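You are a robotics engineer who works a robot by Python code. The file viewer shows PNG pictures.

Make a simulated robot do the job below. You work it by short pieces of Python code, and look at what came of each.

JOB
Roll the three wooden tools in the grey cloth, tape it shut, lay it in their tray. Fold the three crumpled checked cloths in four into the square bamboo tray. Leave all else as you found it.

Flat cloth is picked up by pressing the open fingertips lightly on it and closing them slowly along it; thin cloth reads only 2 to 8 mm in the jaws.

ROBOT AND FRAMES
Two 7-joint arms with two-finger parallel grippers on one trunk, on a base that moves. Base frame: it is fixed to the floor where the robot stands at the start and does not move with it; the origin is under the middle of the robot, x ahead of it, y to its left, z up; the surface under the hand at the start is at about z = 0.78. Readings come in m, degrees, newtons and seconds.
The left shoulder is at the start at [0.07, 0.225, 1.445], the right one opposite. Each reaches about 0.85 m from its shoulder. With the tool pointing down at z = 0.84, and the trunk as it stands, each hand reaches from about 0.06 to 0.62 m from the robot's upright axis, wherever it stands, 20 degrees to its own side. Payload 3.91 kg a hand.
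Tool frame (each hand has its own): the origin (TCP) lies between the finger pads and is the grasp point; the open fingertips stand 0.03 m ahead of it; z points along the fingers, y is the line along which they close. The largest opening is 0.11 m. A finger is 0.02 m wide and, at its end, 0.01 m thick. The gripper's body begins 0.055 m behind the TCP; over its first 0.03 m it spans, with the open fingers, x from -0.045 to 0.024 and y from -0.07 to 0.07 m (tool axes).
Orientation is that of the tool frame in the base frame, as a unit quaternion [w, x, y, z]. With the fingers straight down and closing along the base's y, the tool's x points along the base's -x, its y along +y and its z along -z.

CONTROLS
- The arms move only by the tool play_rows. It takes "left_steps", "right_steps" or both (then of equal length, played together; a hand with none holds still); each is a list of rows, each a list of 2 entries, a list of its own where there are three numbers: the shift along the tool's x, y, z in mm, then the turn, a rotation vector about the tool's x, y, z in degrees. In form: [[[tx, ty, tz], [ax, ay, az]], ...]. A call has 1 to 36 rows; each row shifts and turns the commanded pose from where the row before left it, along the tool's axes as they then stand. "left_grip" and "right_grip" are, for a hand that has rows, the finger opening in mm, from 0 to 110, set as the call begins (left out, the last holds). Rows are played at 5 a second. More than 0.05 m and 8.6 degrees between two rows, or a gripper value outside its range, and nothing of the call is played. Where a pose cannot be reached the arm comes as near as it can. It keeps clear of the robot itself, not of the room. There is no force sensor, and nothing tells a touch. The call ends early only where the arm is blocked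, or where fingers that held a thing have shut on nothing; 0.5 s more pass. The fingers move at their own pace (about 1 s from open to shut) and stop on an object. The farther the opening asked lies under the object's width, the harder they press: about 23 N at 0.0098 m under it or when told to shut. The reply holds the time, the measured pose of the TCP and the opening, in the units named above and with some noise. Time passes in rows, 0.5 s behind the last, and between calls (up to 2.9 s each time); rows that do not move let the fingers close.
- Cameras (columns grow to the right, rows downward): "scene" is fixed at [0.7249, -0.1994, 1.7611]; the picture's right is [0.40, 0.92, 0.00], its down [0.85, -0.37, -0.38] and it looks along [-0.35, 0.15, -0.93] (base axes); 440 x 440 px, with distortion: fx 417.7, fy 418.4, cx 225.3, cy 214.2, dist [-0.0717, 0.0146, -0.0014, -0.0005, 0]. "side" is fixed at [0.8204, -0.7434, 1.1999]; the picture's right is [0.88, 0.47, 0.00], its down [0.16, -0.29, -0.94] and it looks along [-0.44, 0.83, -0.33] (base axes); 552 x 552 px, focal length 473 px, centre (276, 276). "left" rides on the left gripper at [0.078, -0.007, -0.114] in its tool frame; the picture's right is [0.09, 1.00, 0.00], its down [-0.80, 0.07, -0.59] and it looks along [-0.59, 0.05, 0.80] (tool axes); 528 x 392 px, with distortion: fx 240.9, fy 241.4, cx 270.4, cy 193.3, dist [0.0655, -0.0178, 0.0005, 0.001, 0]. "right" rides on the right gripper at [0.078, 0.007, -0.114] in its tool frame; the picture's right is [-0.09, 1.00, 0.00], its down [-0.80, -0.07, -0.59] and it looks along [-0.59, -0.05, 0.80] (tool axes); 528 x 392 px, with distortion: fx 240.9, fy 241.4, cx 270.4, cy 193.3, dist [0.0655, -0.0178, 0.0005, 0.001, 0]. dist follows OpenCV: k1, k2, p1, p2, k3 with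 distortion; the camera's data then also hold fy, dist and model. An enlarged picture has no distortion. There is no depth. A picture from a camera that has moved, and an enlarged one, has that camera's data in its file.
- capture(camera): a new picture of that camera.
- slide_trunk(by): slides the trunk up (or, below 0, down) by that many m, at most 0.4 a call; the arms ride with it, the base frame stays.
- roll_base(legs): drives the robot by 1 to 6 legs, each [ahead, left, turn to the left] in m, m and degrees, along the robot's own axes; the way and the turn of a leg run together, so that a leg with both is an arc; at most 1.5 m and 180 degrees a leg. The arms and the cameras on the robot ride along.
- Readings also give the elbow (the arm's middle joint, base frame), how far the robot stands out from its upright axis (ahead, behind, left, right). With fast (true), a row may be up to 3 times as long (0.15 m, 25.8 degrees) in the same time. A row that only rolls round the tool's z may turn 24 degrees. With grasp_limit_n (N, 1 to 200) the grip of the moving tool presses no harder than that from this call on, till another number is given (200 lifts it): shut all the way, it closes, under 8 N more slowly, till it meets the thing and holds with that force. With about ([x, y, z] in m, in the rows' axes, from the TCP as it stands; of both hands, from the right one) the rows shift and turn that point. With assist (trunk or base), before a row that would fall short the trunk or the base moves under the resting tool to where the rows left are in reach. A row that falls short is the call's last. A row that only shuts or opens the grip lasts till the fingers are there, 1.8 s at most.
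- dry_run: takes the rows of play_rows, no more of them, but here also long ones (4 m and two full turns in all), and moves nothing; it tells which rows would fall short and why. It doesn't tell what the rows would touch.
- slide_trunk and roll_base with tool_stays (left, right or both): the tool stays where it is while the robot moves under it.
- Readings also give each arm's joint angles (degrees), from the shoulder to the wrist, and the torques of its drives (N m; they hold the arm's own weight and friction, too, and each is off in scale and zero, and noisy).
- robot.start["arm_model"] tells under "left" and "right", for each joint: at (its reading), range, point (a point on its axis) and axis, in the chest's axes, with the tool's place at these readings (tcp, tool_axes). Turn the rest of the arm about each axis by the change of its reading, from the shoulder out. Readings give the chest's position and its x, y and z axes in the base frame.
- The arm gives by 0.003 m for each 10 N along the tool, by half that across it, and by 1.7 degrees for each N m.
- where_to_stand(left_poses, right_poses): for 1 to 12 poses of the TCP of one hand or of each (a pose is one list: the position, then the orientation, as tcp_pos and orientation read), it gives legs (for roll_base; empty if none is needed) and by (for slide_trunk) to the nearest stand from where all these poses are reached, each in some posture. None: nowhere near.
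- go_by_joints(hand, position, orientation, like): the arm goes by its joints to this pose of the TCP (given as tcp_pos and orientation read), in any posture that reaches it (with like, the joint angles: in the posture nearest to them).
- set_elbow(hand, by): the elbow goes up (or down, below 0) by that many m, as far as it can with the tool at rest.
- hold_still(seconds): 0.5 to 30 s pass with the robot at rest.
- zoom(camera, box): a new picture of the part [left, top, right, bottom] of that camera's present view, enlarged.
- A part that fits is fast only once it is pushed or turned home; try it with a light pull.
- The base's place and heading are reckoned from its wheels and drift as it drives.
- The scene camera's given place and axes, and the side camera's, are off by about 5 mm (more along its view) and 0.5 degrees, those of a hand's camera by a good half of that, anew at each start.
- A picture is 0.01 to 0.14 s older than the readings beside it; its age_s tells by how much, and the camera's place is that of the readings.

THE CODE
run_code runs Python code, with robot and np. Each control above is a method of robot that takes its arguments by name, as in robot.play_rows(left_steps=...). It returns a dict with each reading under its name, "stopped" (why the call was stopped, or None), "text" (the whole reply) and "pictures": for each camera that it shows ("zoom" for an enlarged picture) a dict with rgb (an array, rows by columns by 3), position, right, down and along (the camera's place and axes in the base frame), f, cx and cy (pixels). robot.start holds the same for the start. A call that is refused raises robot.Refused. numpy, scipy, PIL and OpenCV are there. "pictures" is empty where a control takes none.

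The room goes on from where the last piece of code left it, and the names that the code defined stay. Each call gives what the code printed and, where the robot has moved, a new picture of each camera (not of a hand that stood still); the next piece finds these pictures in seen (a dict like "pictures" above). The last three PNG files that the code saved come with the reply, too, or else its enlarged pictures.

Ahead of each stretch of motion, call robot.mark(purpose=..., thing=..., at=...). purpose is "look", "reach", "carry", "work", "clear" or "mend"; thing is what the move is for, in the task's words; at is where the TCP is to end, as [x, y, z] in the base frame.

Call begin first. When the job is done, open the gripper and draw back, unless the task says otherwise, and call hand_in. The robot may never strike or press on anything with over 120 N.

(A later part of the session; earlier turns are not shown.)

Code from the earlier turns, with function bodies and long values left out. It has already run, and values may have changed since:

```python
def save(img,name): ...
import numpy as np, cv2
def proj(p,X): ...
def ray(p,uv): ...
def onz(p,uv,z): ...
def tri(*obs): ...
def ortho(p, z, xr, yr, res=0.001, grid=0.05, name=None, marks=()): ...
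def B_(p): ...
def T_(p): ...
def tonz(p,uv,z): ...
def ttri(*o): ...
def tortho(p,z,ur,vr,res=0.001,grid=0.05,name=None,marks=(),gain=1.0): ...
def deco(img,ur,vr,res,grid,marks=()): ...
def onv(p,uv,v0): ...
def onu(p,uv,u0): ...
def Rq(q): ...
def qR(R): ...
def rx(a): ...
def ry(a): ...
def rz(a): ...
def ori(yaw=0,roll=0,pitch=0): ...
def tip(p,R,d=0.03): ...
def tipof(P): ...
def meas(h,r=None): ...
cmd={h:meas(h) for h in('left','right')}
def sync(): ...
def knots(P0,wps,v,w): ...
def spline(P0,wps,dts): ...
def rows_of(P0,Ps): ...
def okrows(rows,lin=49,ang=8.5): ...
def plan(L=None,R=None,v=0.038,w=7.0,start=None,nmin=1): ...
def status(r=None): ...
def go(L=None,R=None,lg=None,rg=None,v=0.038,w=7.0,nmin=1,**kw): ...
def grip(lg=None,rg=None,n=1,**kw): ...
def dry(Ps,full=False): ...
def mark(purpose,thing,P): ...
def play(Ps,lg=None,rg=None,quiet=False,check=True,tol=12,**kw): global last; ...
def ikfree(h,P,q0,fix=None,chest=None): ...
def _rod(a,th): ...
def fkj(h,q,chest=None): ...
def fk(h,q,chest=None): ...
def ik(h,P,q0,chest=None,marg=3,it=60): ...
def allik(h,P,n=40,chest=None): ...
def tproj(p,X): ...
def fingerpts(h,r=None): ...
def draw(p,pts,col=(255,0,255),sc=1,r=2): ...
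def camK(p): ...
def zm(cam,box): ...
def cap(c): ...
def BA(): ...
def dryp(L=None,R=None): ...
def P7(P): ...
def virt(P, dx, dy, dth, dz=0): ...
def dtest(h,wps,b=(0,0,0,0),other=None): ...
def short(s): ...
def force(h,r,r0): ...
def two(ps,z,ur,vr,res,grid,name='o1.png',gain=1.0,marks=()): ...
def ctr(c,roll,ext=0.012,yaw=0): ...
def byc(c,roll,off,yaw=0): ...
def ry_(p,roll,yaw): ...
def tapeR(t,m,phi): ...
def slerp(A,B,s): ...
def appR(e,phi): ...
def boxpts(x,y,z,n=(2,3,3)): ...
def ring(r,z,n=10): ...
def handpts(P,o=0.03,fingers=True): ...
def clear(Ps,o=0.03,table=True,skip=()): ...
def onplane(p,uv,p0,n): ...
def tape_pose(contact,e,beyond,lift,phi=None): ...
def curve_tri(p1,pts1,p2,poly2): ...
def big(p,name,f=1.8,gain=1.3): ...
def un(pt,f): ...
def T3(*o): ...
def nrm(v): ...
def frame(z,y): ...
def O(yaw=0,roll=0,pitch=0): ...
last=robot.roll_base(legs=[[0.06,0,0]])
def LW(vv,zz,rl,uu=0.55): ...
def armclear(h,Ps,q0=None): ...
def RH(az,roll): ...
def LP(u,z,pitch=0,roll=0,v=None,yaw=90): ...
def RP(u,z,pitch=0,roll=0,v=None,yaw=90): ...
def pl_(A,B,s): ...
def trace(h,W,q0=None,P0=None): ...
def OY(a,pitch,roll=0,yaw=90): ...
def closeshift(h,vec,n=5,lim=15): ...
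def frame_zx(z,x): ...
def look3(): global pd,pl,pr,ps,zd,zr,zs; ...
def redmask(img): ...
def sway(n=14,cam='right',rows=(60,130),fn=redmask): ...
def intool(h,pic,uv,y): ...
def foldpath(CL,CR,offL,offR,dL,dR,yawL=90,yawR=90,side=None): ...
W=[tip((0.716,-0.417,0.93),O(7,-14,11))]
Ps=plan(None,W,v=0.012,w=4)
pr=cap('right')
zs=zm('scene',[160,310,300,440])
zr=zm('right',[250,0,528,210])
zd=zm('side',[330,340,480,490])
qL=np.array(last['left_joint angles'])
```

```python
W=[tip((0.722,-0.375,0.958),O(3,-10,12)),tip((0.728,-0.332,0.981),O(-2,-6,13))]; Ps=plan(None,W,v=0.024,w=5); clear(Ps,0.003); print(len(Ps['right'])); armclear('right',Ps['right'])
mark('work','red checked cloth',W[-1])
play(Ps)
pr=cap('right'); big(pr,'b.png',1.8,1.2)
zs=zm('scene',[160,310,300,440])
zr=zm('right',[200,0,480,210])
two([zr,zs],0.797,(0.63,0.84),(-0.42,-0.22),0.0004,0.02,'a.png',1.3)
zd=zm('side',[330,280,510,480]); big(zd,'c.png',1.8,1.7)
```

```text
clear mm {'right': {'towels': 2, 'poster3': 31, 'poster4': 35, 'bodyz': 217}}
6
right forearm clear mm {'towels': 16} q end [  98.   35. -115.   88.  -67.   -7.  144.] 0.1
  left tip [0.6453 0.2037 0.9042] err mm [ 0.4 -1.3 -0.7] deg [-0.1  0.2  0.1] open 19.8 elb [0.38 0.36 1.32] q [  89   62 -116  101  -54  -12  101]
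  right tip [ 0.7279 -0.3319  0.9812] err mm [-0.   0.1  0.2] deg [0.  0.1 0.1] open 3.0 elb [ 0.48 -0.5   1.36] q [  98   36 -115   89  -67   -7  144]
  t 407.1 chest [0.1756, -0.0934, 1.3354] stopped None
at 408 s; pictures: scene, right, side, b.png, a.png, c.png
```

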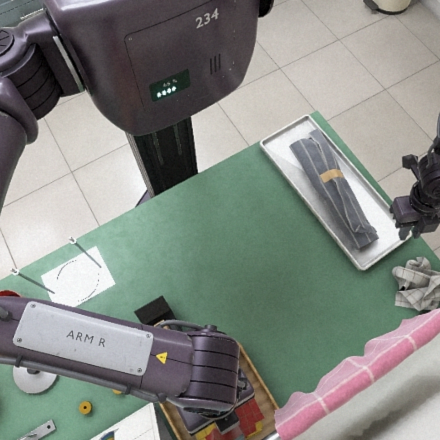

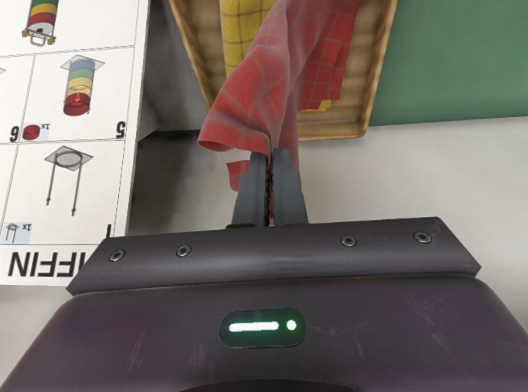

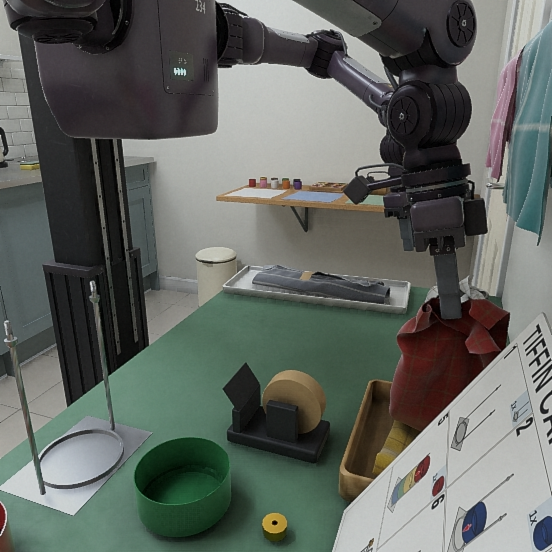

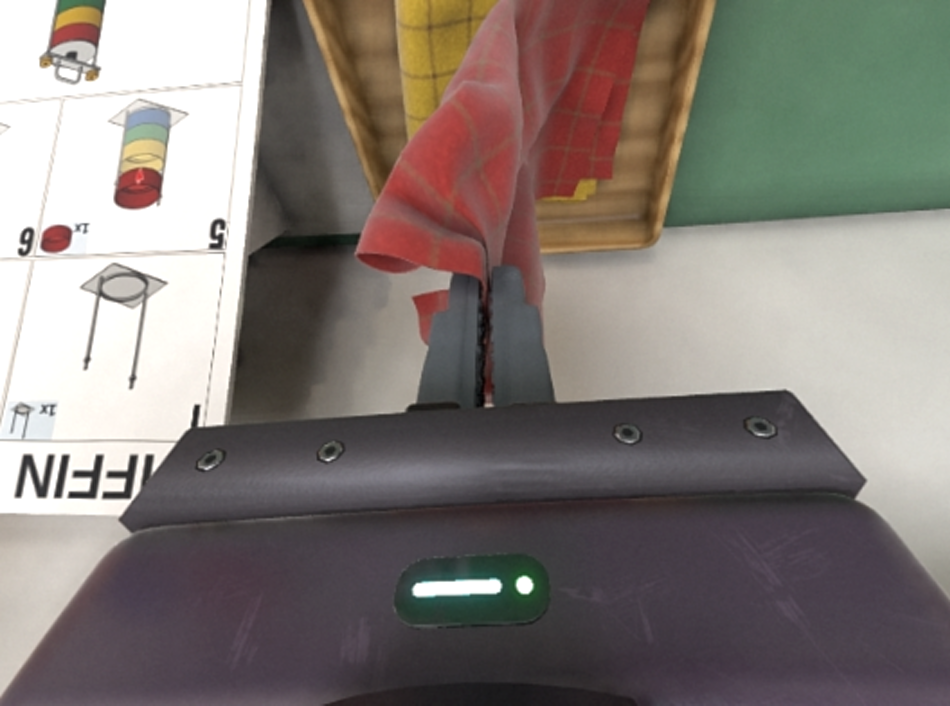

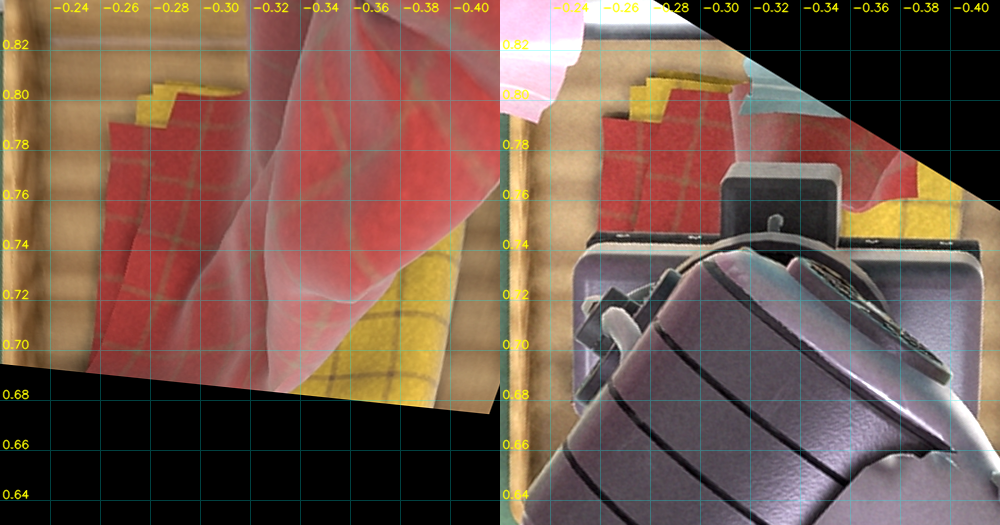

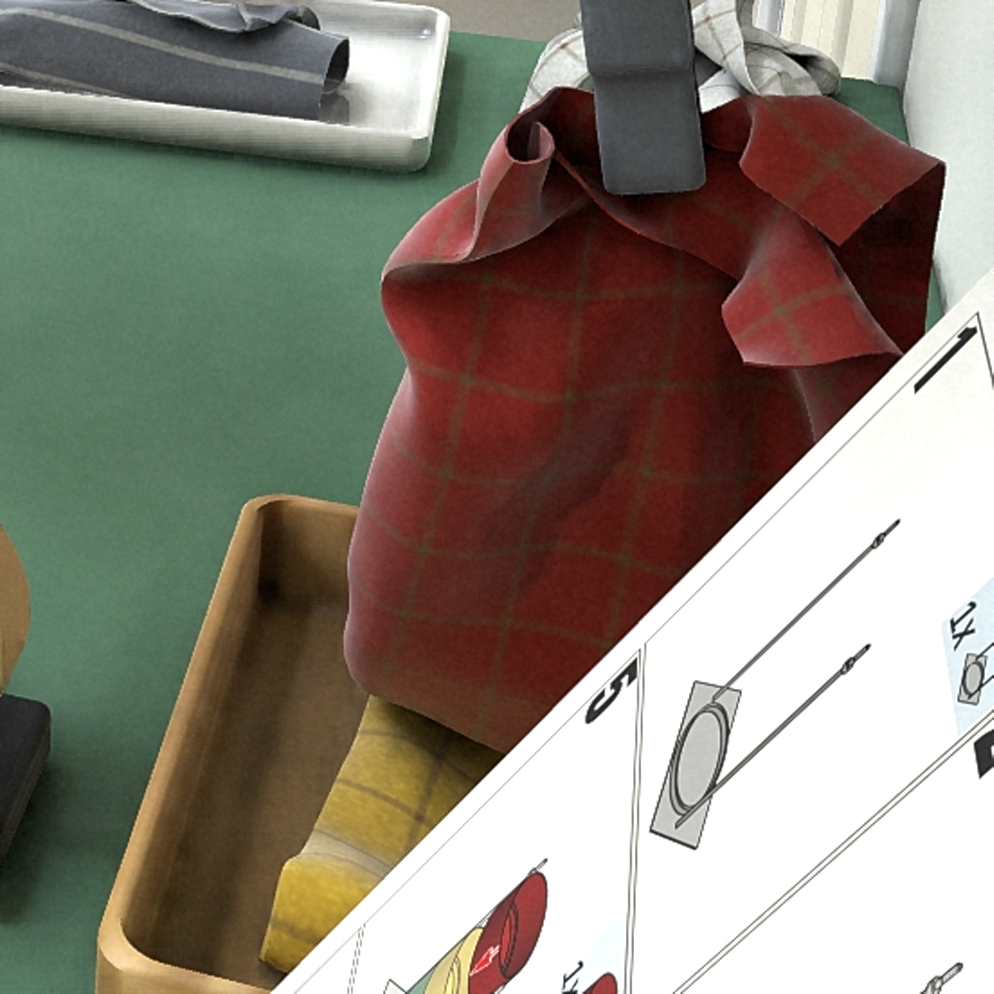

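```python
W=[tip((0.722,-0.305,1.0),O(-1,-5,15))]; Ps=plan(None,W,v=0.012,w=5); clear(Ps,0.003); print(len(Ps['right'])); armclear('right',Ps['right'])
mark('work','red checked cloth',W[-1])
play(Ps)
pr=cap('right'); big(pr,'b.png',1.8,1.2)
zs=zm('scene',[160,310,300,440])
zr=zm('right',[200,0,480,210])
two([zr,zs],0.795,(0.63,0.84),(-0.42,-0.22),0.0004,0.02,'a.png',1.3)
zd=zm('side',[330,260,520,480]); big(zd,'c.png',1.8,1.7)
```

```text
clear mm {'right': {'towels': 3, 'bodyz': 274}}
4
right forearm clear mm {'towels': 19} q end [ 100.   34. -113.   92.  -68.   -8.  148.] 0.0
  left tip [0.6452 0.2035 0.9044] err mm [ 0.3 -1.4 -0.5] deg [-0.1  0.1  0.1] open 19.8 elb [0.38 0.36 1.32] q [  89   62 -116  101  -54  -12  101]
  right tip [ 0.7215 -0.3046  1.0006] err mm [-0.4  0.4  0.6] deg [ 0.   0.2 -0.1] open 3.0 elb [ 0.48 -0.5   1.37] q [ 100   35 -112   93  -69   -8  148]
  t 409.1 chest [0.1754, -0.0937, 1.3354] stopped None
at 410 s; pictures: scene, right, side, b.png, a.png, c.png
```

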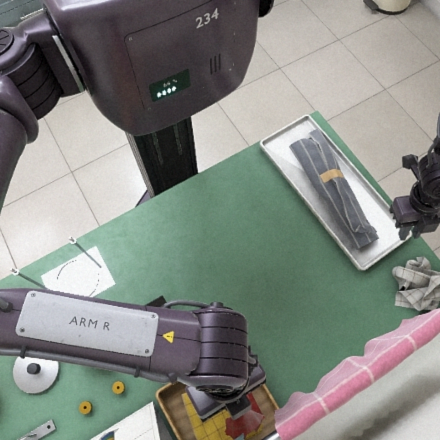

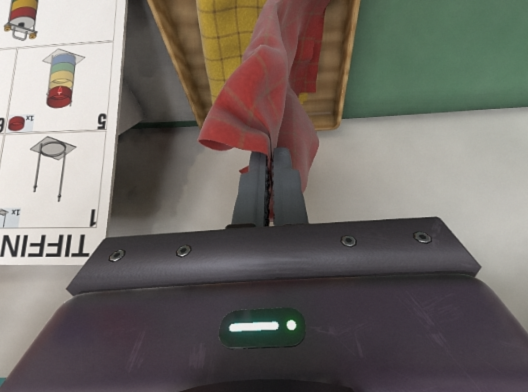

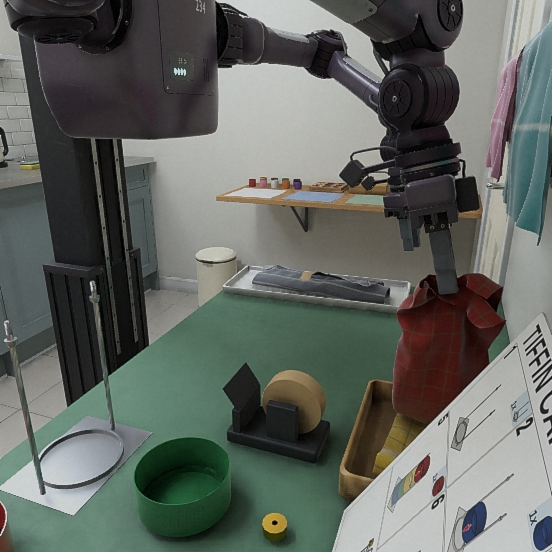

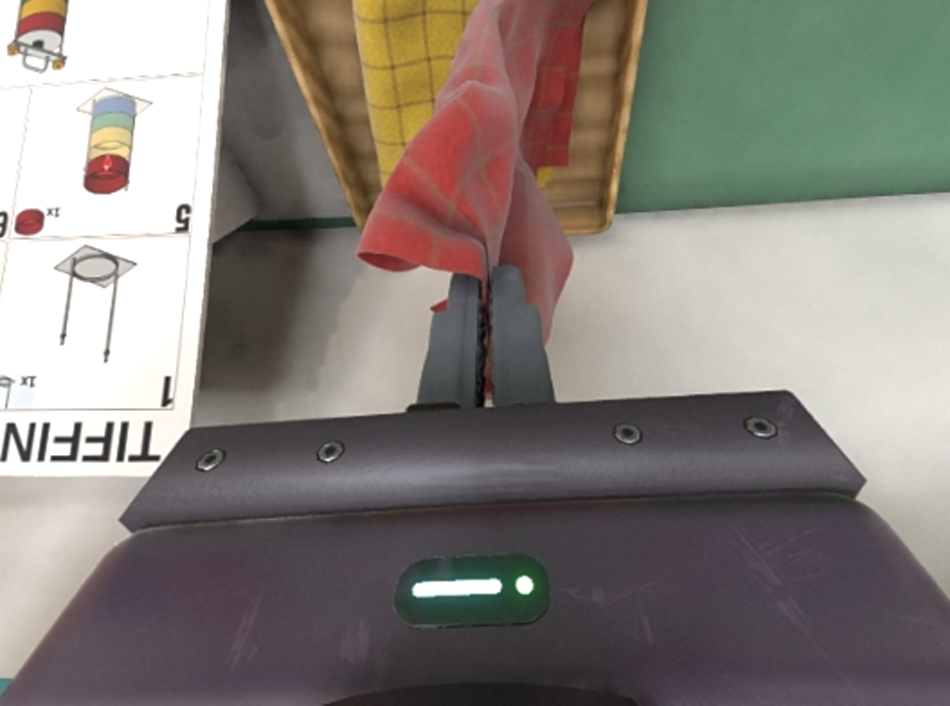

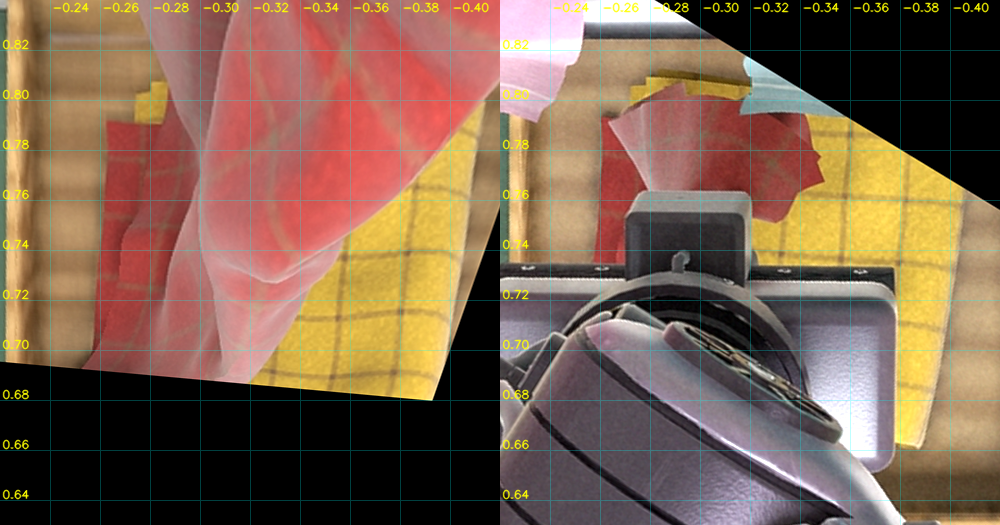

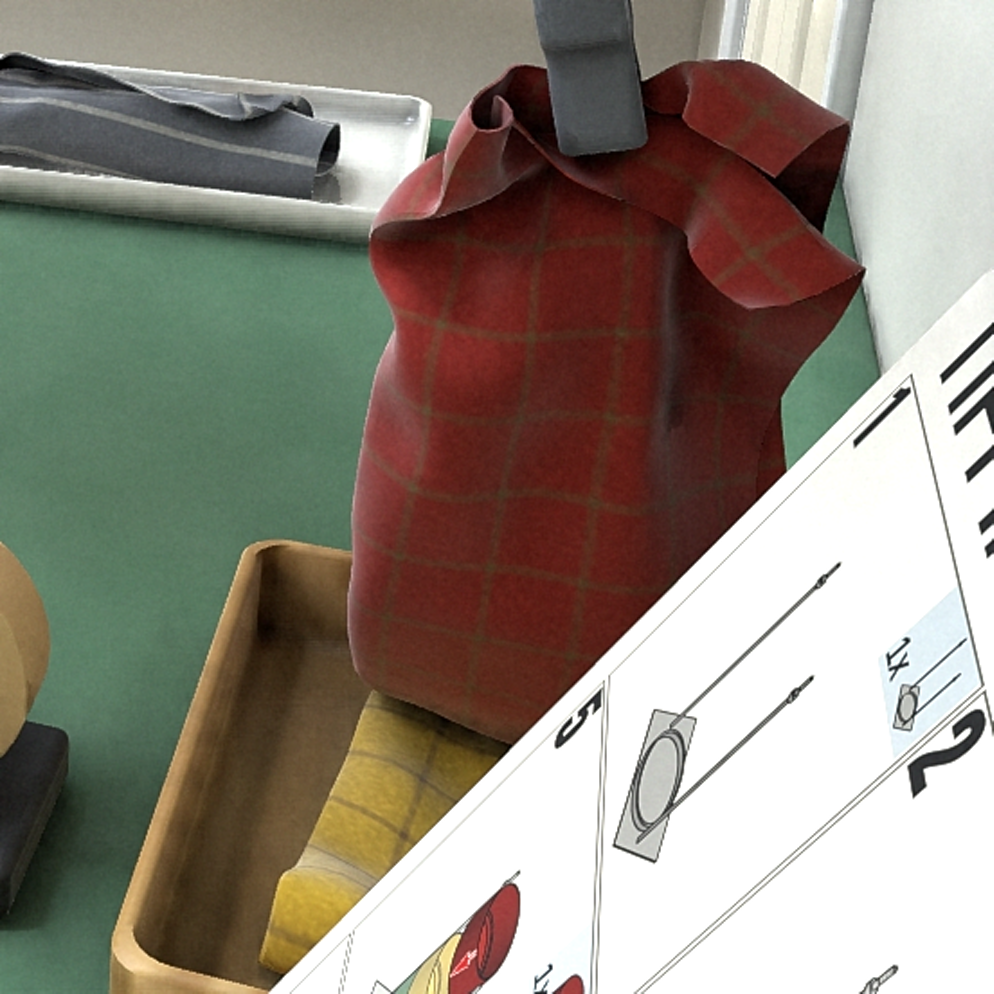

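```python
W=[tip((0.717,-0.282,1.013),O(0,-8,16))]; Ps=plan(None,W,v=0.012,w=5); clear(Ps,0.003); print(len(Ps['right'])); armclear('right',Ps['right'])
mark('work','red checked cloth',W[-1])
play(Ps)
pr=cap('right'); big(pr,'b.png',1.8,1.2)
zs=zm('scene',[160,310,300,440])
zr=zm('right',[200,0,400,150]); big(zr,'b.png',1.8,1.6)
two([zr,zs],0.795,(0.63,0.84),(-0.42,-0.22),0.0004,0.02,'a.png',1.3)
zd=zm('side',[330,260,520,480]); big(zd,'c.png',1.8,1.7)
```

```text
clear mm {'right': {'towels': 8, 'bodyz': 291}}
4
right forearm clear mm {'towels': 31} q end [ 101.   30. -112.   93.  -72.   -9.  151.] 0.0
  left tip [0.6454 0.2037 0.9043] err mm [ 0.5 -1.3 -0.6] deg [-0.1  0.2  0.1] open 19.8 elb [0.38 0.36 1.32] q [  89   62 -116  101  -54  -12  101]
  right tip [ 0.717  -0.282   1.0131] err mm [0.  0.  0.1] deg [-0.   0.  -0.1] open 3.0 elb [ 0.49 -0.48  1.38] q [ 101   30 -112   94  -73  -10  152]
  t 412.3 chest [0.1756, -0.0935, 1.3354] stopped None
at 413 s; pictures: scene, right, side, b.png, a.png, c.png
```

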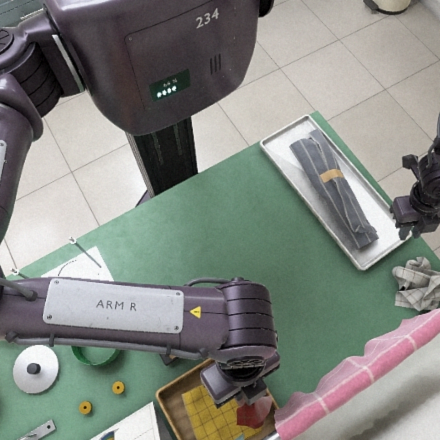

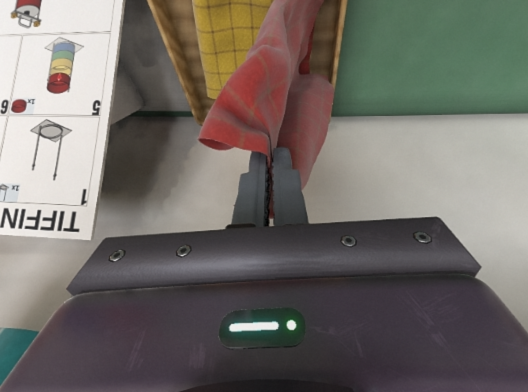

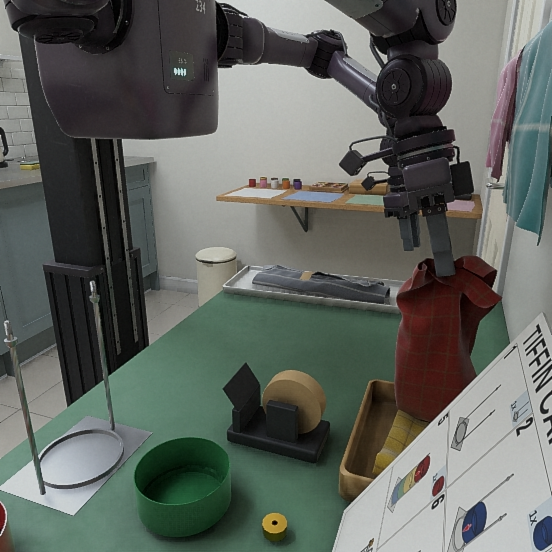

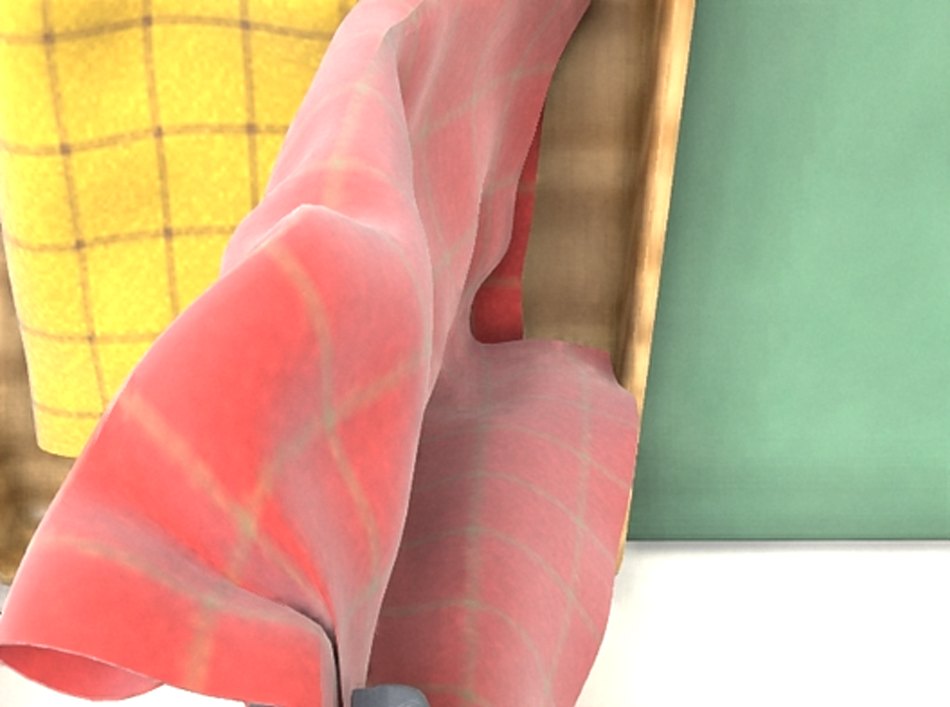

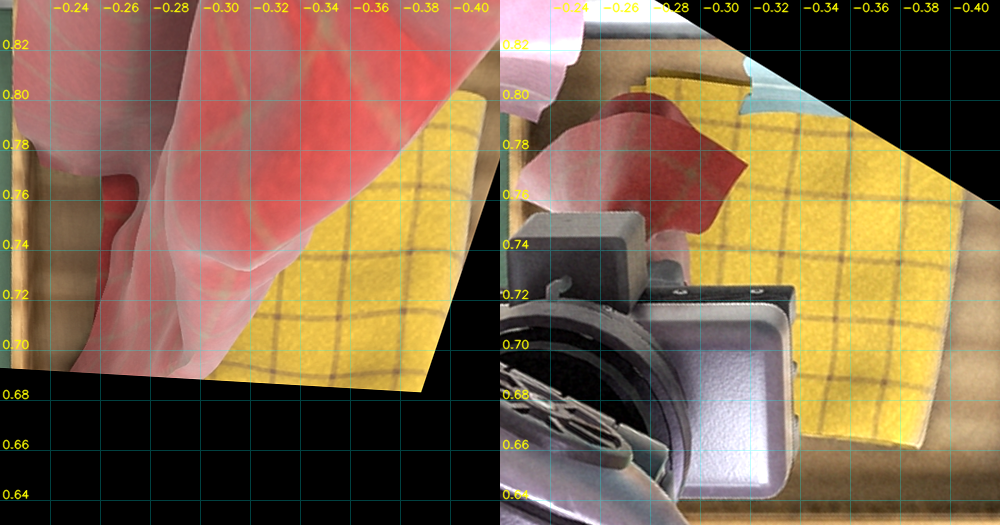

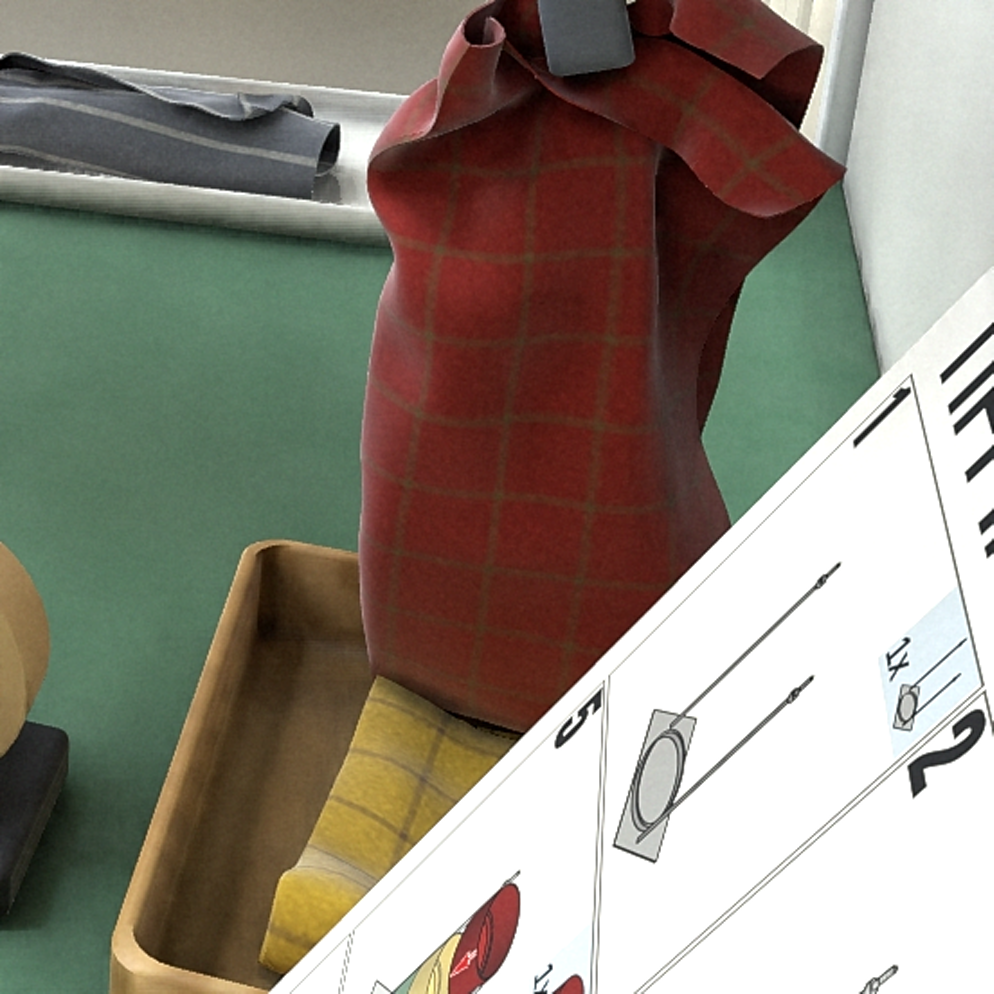

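```python
W=[tip((0.729,-0.33,0.983),O(0,-7,16)),tip((0.735,-0.375,0.942),O(-1,-8,14)),tip((0.732,-0.392,0.915),O(-2,-10,12))]; Ps=plan(None,W,v=0.02,w=5); clear(Ps,0.003); print(len(Ps['right'])); armclear('right',Ps['right'])
mark('work','red checked cloth',W[-1])
play(Ps)
pr=cap('right'); big(pr,'b.png',1.8,1.2)
zs=zm('scene',[160,310,300,440]); big(zs,'c.png',1.8,1.2)
zr=zm('right',[250,0,528,210])
two([zr,zs],0.795,(0.63,0.84),(-0.42,-0.22),0.0004,0.02,'a.png',1.3)
```

```text
clear mm {'right': {'towels': 6, 'poster4': 34, 'poster5': 32, 'bodyz': 200}}
9
right forearm clear mm {'towels': 9} q end [  92.   36. -119.   80.  -61.  -10.  136.] 0.2
  left tip [0.6454 0.2035 0.9044] err mm [ 0.5 -1.5 -0.5] deg [-0.1  0.1  0.1] open 19.8 elb [0.38 0.36 1.32] q [  89   62 -116  101  -54  -12  101]
  right tip [ 0.7314 -0.3927  0.9146] err mm [-0.7 -0.7 -0.4] deg [ 0.1 -0.1 -0.2] open 3.0 elb [ 0.48 -0.51  1.34] q [  93   37 -120   82  -60  -10  137]
  t 415.4 chest [0.1758, -0.0938, 1.3337] stopped None
at 415 s; pictures: scene, right, side, b.png, c.png, a.png
```

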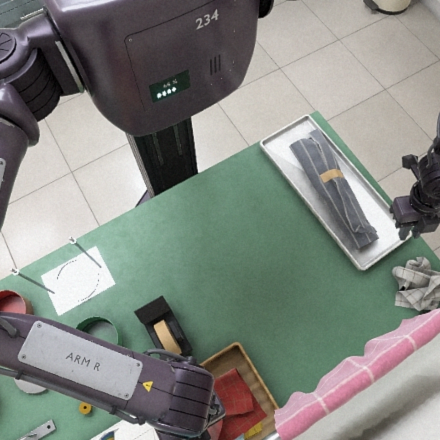

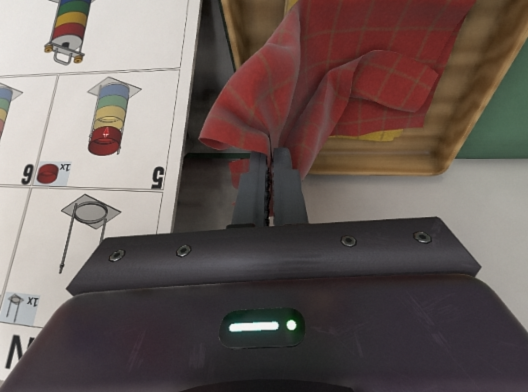

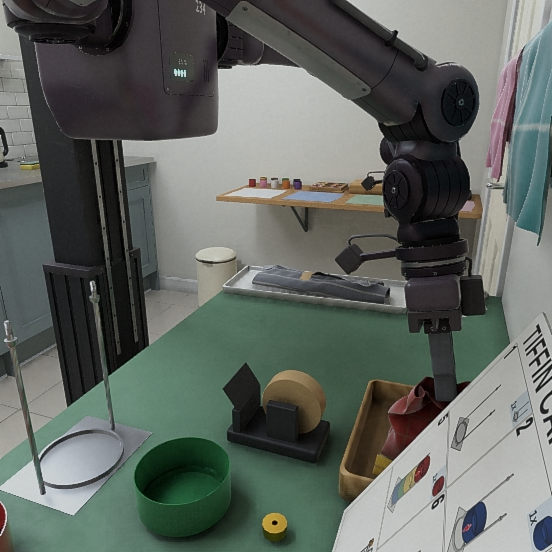

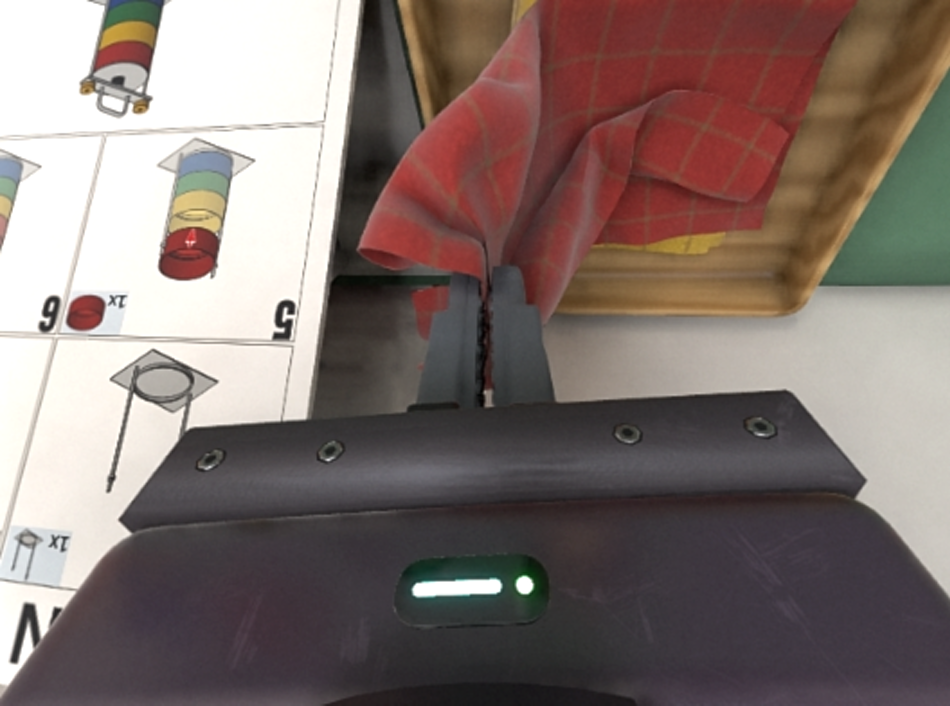

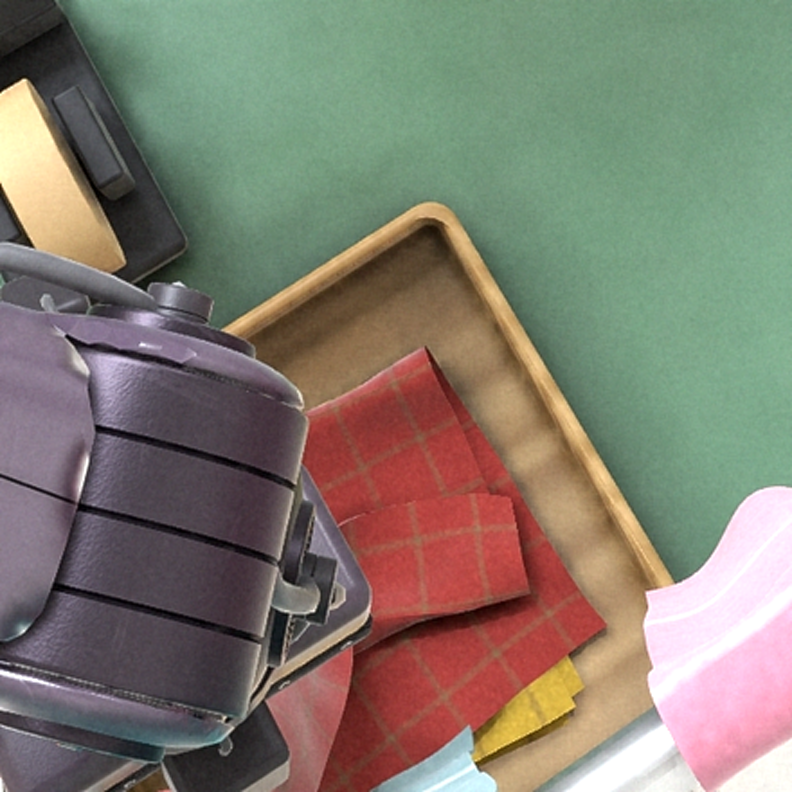

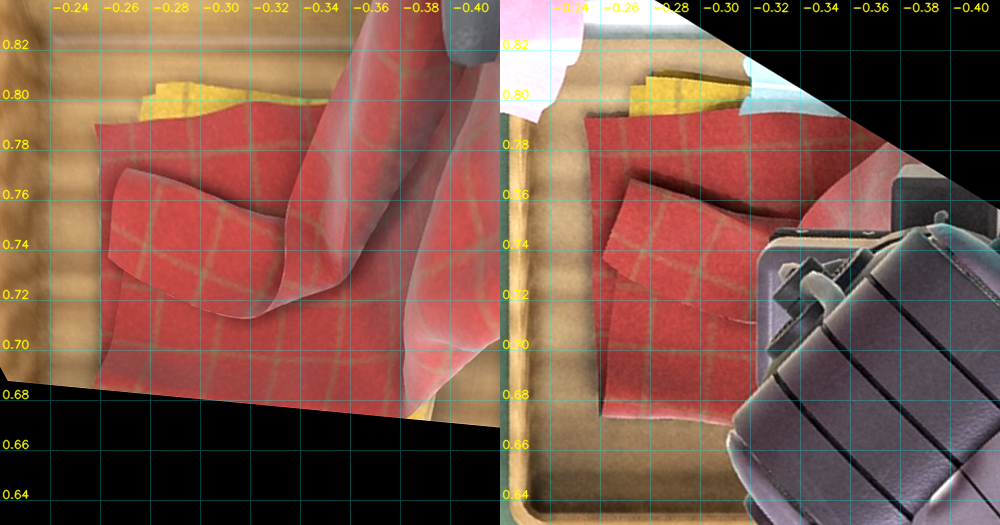

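```python
print('corner',T3((zs,(511,497),1.8),(pr,(790,131),1.8)))
print('foldend',T3((zs,(529,594),1.8),(pr,(752,200),1.8)))
print('near',tonz(zs,un((427,347),1.8),0.80),'lowfar',T3((zs,(606,626),1.8),(pr,(762,228),1.8)))
out=curve_tri.__doc__
```

```text
corner (array([ 0.7377, -0.2605,  0.7901]), [0.5, 0.5])
foldend (array([ 0.7677, -0.2719,  0.8024]), [1.1, 1.1])
near [ 0.6746 -0.2595  0.8   ] lowfar (array([ 0.7942, -0.254 ,  0.7882]), [0.6, 0.6])
at 415 s; pictures: none, as the robot has not moved
```

```python
E=curve_tri(zs,[un(q,1.8) for q in ((511,497),(470,493),(420,499),(370,511),(340,523))],pr,[un(q,1.8) for q in ((790,131),(755,110),(710,95),(675,90),(645,103),(610,118),(585,140),(560,180))])
def LR(lean,az,spin=0):
    l=np.radians(lean); A=np.radians(az)
    zz=np.array([-np.sin(l)*np.cos(A),-np.sin(l)*np.sin(A),-np.cos(l)])
    return frame_zx(zz,np.array([np.cos(A),np.sin(A),1.0]))@rz(spin)
for b in ((0,0,0,0),(0,0,0,-0.08),(0,0,0,-0.14),(0,0,-12,0),(0,-0.08,0,0),(0,-0.08,0,-0.05)):
  res=[]
  for lean,az in ((25,135),(35,135),(35,120),(45,135),(35,150)):
    for spin in (0,180,90,-90):
      R=LR(lean,az,spin); q=qL.copy(); P0=cmd['left']; es=[]
      for p in ((0.69,-0.295,0.85),(0.695,-0.30,0.80),(0.805,-0.285,0.80)):
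        P=virt(tip(p,R),*b)
        for s in np.linspace(0,1,9)[1:]: q,e=ik('left',pl_(P0,P,s),q)
        P0=P; es.append(e)
      res.append((round(max(es),1),lean,az,spin,np.round(q).astype(int).tolist()))
  res.sort(); print(b); [print('   ',r) for r in res[:4]]
```

```text
(283.6666666666667, 275.88888888888886) [ 0.7377 -0.2605  0.7901] [0.5, 0.5]
(260.88888888888886, 273.6666666666667) [ 0.7273 -0.2732  0.8054] [0.0, 0.0]
(233.11111111111111, 277.0) [ 0.7193 -0.2905  0.8012] [0.1, 0.1]
(205.33333333333331, 283.6666666666667) [ 0.713  -0.3089  0.8005] [0.1, 0.1]
(188.66666666666666, 290.3333333333333) [ 0.7106 -0.3208  0.8013] [0.1, 0.1]
(0, 0, 0, 0)
    (np.float64(16.6), 35, 150, 0, [47, -20, -54, 18, -11, -28, 38])
    (np.float64(16.7), 35, 150, -90, [47, -20, -54, 18, -11, -28, 128])
    (np.float64(16.7), 35, 150, 90, [47, -20, -53, 18, -11, -28, -52])
    (np.float64(24.7), 35, 120, 0, [63, -20, -144, 15, -7, 22, 108])
(0, 0, 0, -0.08)
    (np.float64(0.1), 35, 120, 0, [70, -18, -115, 20, -30, 18, 83])
    (np.float64(0.1), 35, 120, 180, [50, -20, -16, 23, -26, -43, 169])
    (np.float64(0.1), 35, 135, -90, [61, -12, -75, 29, -36, -19, 152])
    (np.float64(0.1), 35, 135, 0, [72, -14, -111, 32, -31, 0, 96])
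(0, 0, 0, -0.14)
    (np.float64(0.1), 35, 120, -90, [69, -10, -76, 31, -48, -8, 147])
    (np.float64(0.1), 35, 120, 0, [79, -9, -110, 38, -35, 11, 86])
    (np.float64(0.1), 35, 120, 90, [84, -10, -124, 42, -26, 17, 10])
    (np.float64(0.1), 35, 135, -90, [60, -7, -63, 42, -43, -31, 149])
(0, 0, -12, 0)
    (np.float64(0.1), 25, 135, -90, [58, -13, -54, 6, -33, -23, 131])
    (np.float64(0.1), 25, 135, 90, [67, -14, -134, 18, -28, 17, 25])
    (np.float64(0.1), 25, 135, 180, [42, -15, -11, 28, -4, -47, 168])
    (np.float64(0.1), 35, 120, -90, [60, 0, -96, 27, -28, 5, 158])
(0, -0.08, 0, 0)
    (np.float64(0.1), 25, 135, 180, [50, -20, -11, 12, -8, -42, 164])
    (np.float64(0.1), 35, 120, 0, [60, -15, -123, 9, -20, 26, 82])
    (np.float64(0.1), 35, 120, 90, [64, -12, -135, 17, -11, 26, 6])
    (np.float64(0.1), 35, 135, -90, [57, -6, -88, 27, -29, -5, 155])
(0, -0.08, 0, -0.05)
    (np.float64(0.1), 25, 135, -90, [61, -10, -68, 22, -45, -21, 144])
    (np.float64(0.1), 25, 135, 90, [76, -12, -129, 32, -32, 15, 18])
    (np.float64(0.1), 25, 135, 180, [39, -18, -13, 38, -9, -57, 165])
    (np.float64(0.1), 35, 120, -90, [66, -1, -99, 34, -34, 8, 156])
at 415 s; pictures: none, as the robot has not moved
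```

```python
for yw,pt,u in ((-22,18,0.72),(-25,19,0.722),(-30,19,0.72)):
    W=[tip((0.724,-0.345,0.965),O(yw*0.5,-6,16)),tip((u,-0.287,1.016),O(yw,-3,pt))]; Ps=plan(None,W,v=0.024,w=5); clear(Ps,0.003); print(len(Ps['right'])); armclear('right',Ps['right']); print(dtest('right',W))
```

```text
clear mm {'right': {'towels': 7, 'poster5': 39, 'bodyz': 212}}
7
right forearm clear mm {'towels': 14} q end [  95.   37. -103.   95.  -72.  -14.  169.] 0.1
ok
clear mm {'right': {'towels': 7, 'poster5': 40, 'bodyz': 212}}
7
right forearm clear mm {'towels': 14} q end [ 87.  38. -92.  95. -77. -20. 169.] 0.0
ok
clear mm {'right': {'towels': 9, 'poster5': 39, 'bodyz': 210}}
8
right forearm clear mm {'towels': 13} q end [ 79.  39. -81.  94. -81. -25. 169.] 6.9
ok
at 415 s; pictures: scene, side
```

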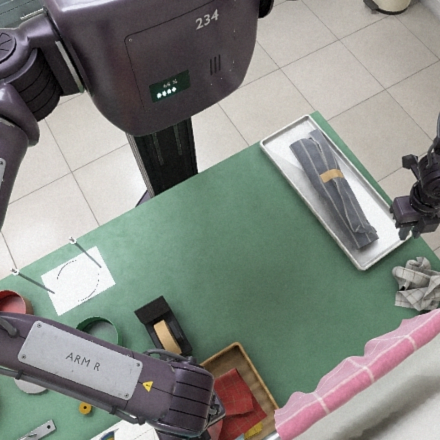

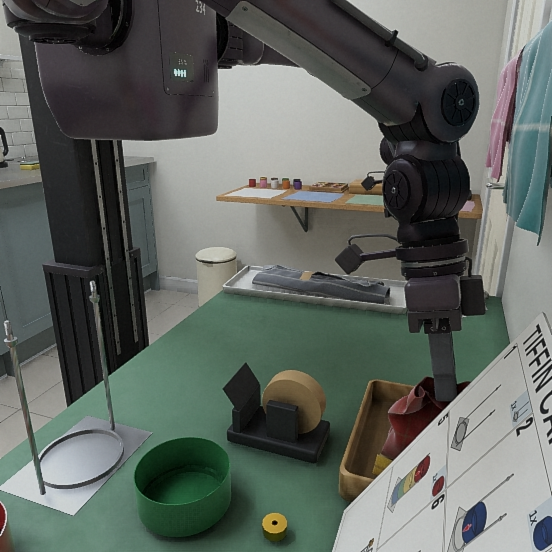

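```python
W=[tip((0.724,-0.345,0.965),O(-12,-6,16)),tip((0.722,-0.287,1.015),O(-24,-3,19))]; Ps=plan(None,W,v=0.022,w=5); clear(Ps,0.003)
mark('mend','red checked cloth',W[-1])
play(Ps)
pr=cap('right'); big(pr,'b.png',1.8,1.2)
zs=zm('scene',[160,310,300,440]); big(zs,'c.png',1.8,1.2)
zd=zm('side',[330,250,530,480]); big(zd,'a.png',1.8,1.7)
```

```text
clear mm {'right': {'towels': 7, 'poster5': 38, 'bodyz': 210}}
  left tip [0.6453 0.2038 0.9042] err mm [ 0.4 -1.2 -0.7] deg [-0.1  0.2  0.1] open 19.8 elb [0.38 0.36 1.32] q [  89   62 -116  100  -54  -12  101]
  right tip [ 0.7216 -0.2876  1.0148] err mm [-0.3 -0.7 -0.1] deg [ 0.1  0.2 -0. ] open 3.0 elb [ 0.47 -0.51  1.36] q [  98   37 -107   97  -69  -13  172]
  t 417.3 chest [0.1755, -0.0932, 1.3362] stopped None
at 418 s; pictures: scene, right, side, b.png, c.png, a.png
```

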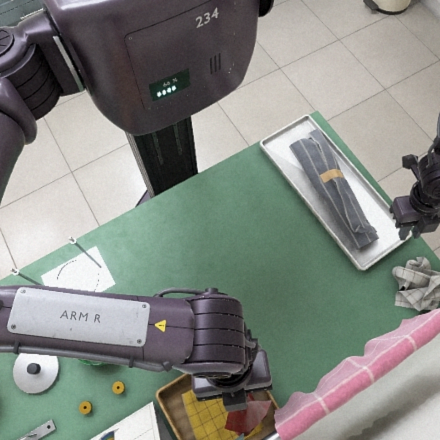

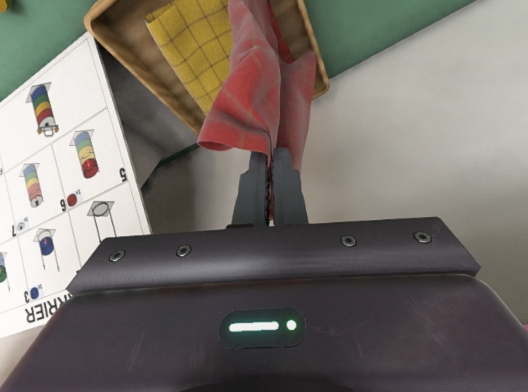

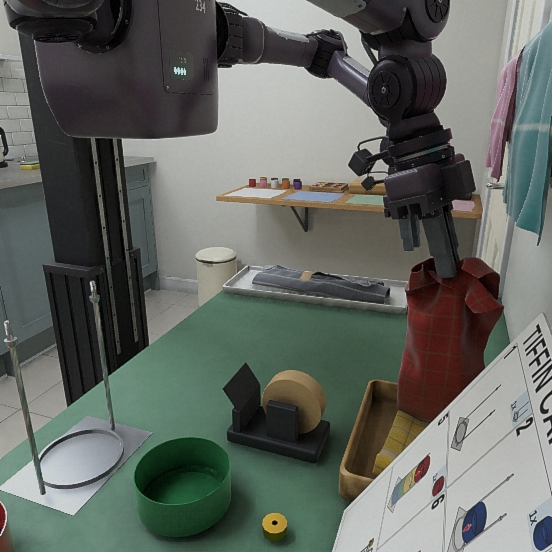

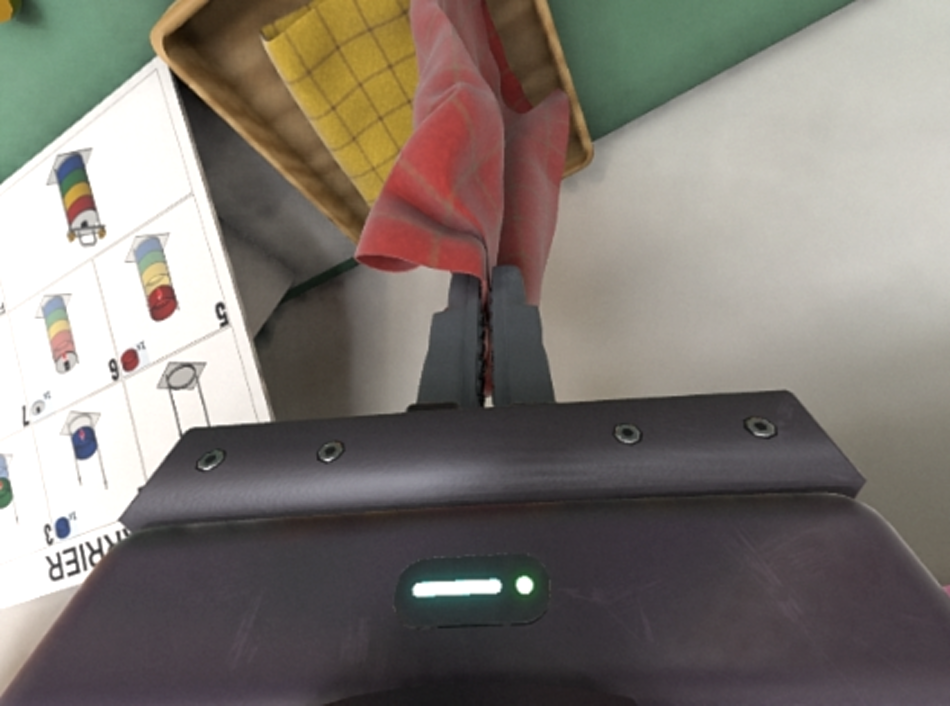

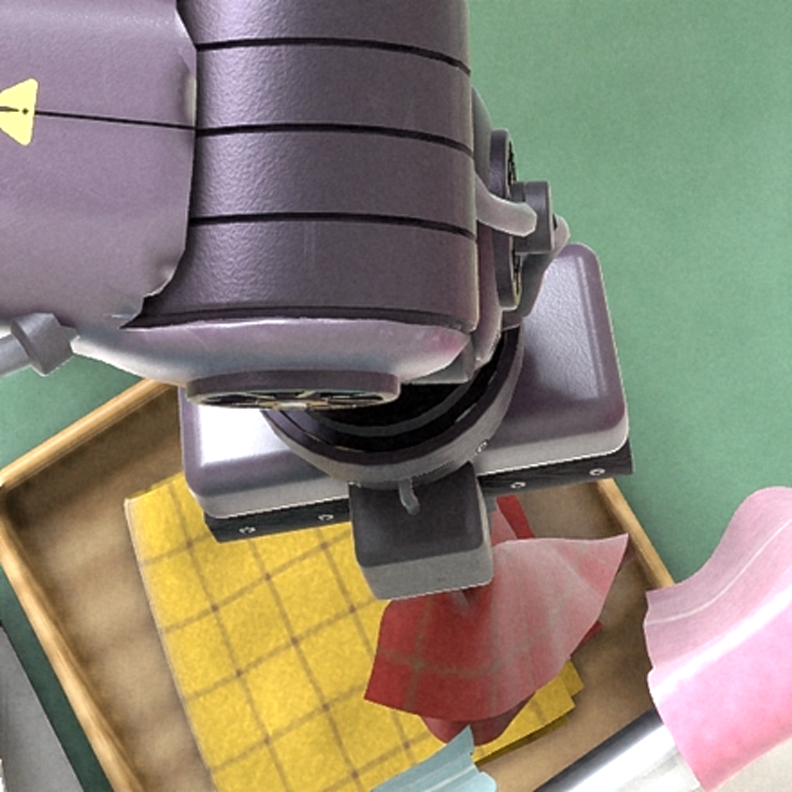

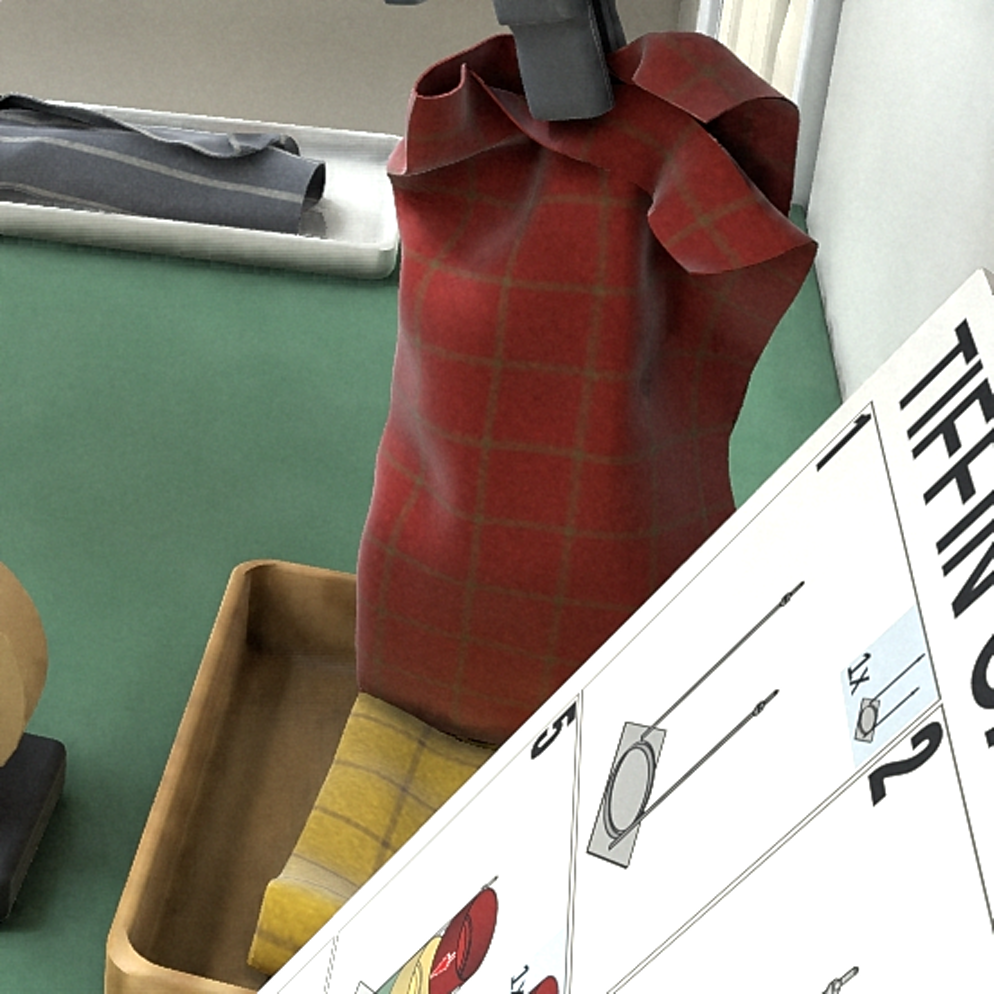

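```python
zr=zm('right',[240,0,350,110]); big(zr,'a.png',1.8,1.5)
zs2=zm('scene',[225,380,285,440]); big(zs2,'b.png',1.8,1.3)
print(T3((zs,(628,535),1.8),(pr,(561,90),1.8)))
print(T3((zs,(535,540),1.8),(pr,(525,112),1.8)))
```

```text
(array([ 0.7684, -0.2333,  0.829 ]), [1.7, 1.7])
(array([ 0.7504, -0.2609,  0.862 ]), [2.1, 2.1])
at 418 s; pictures: a.png, b.png
```

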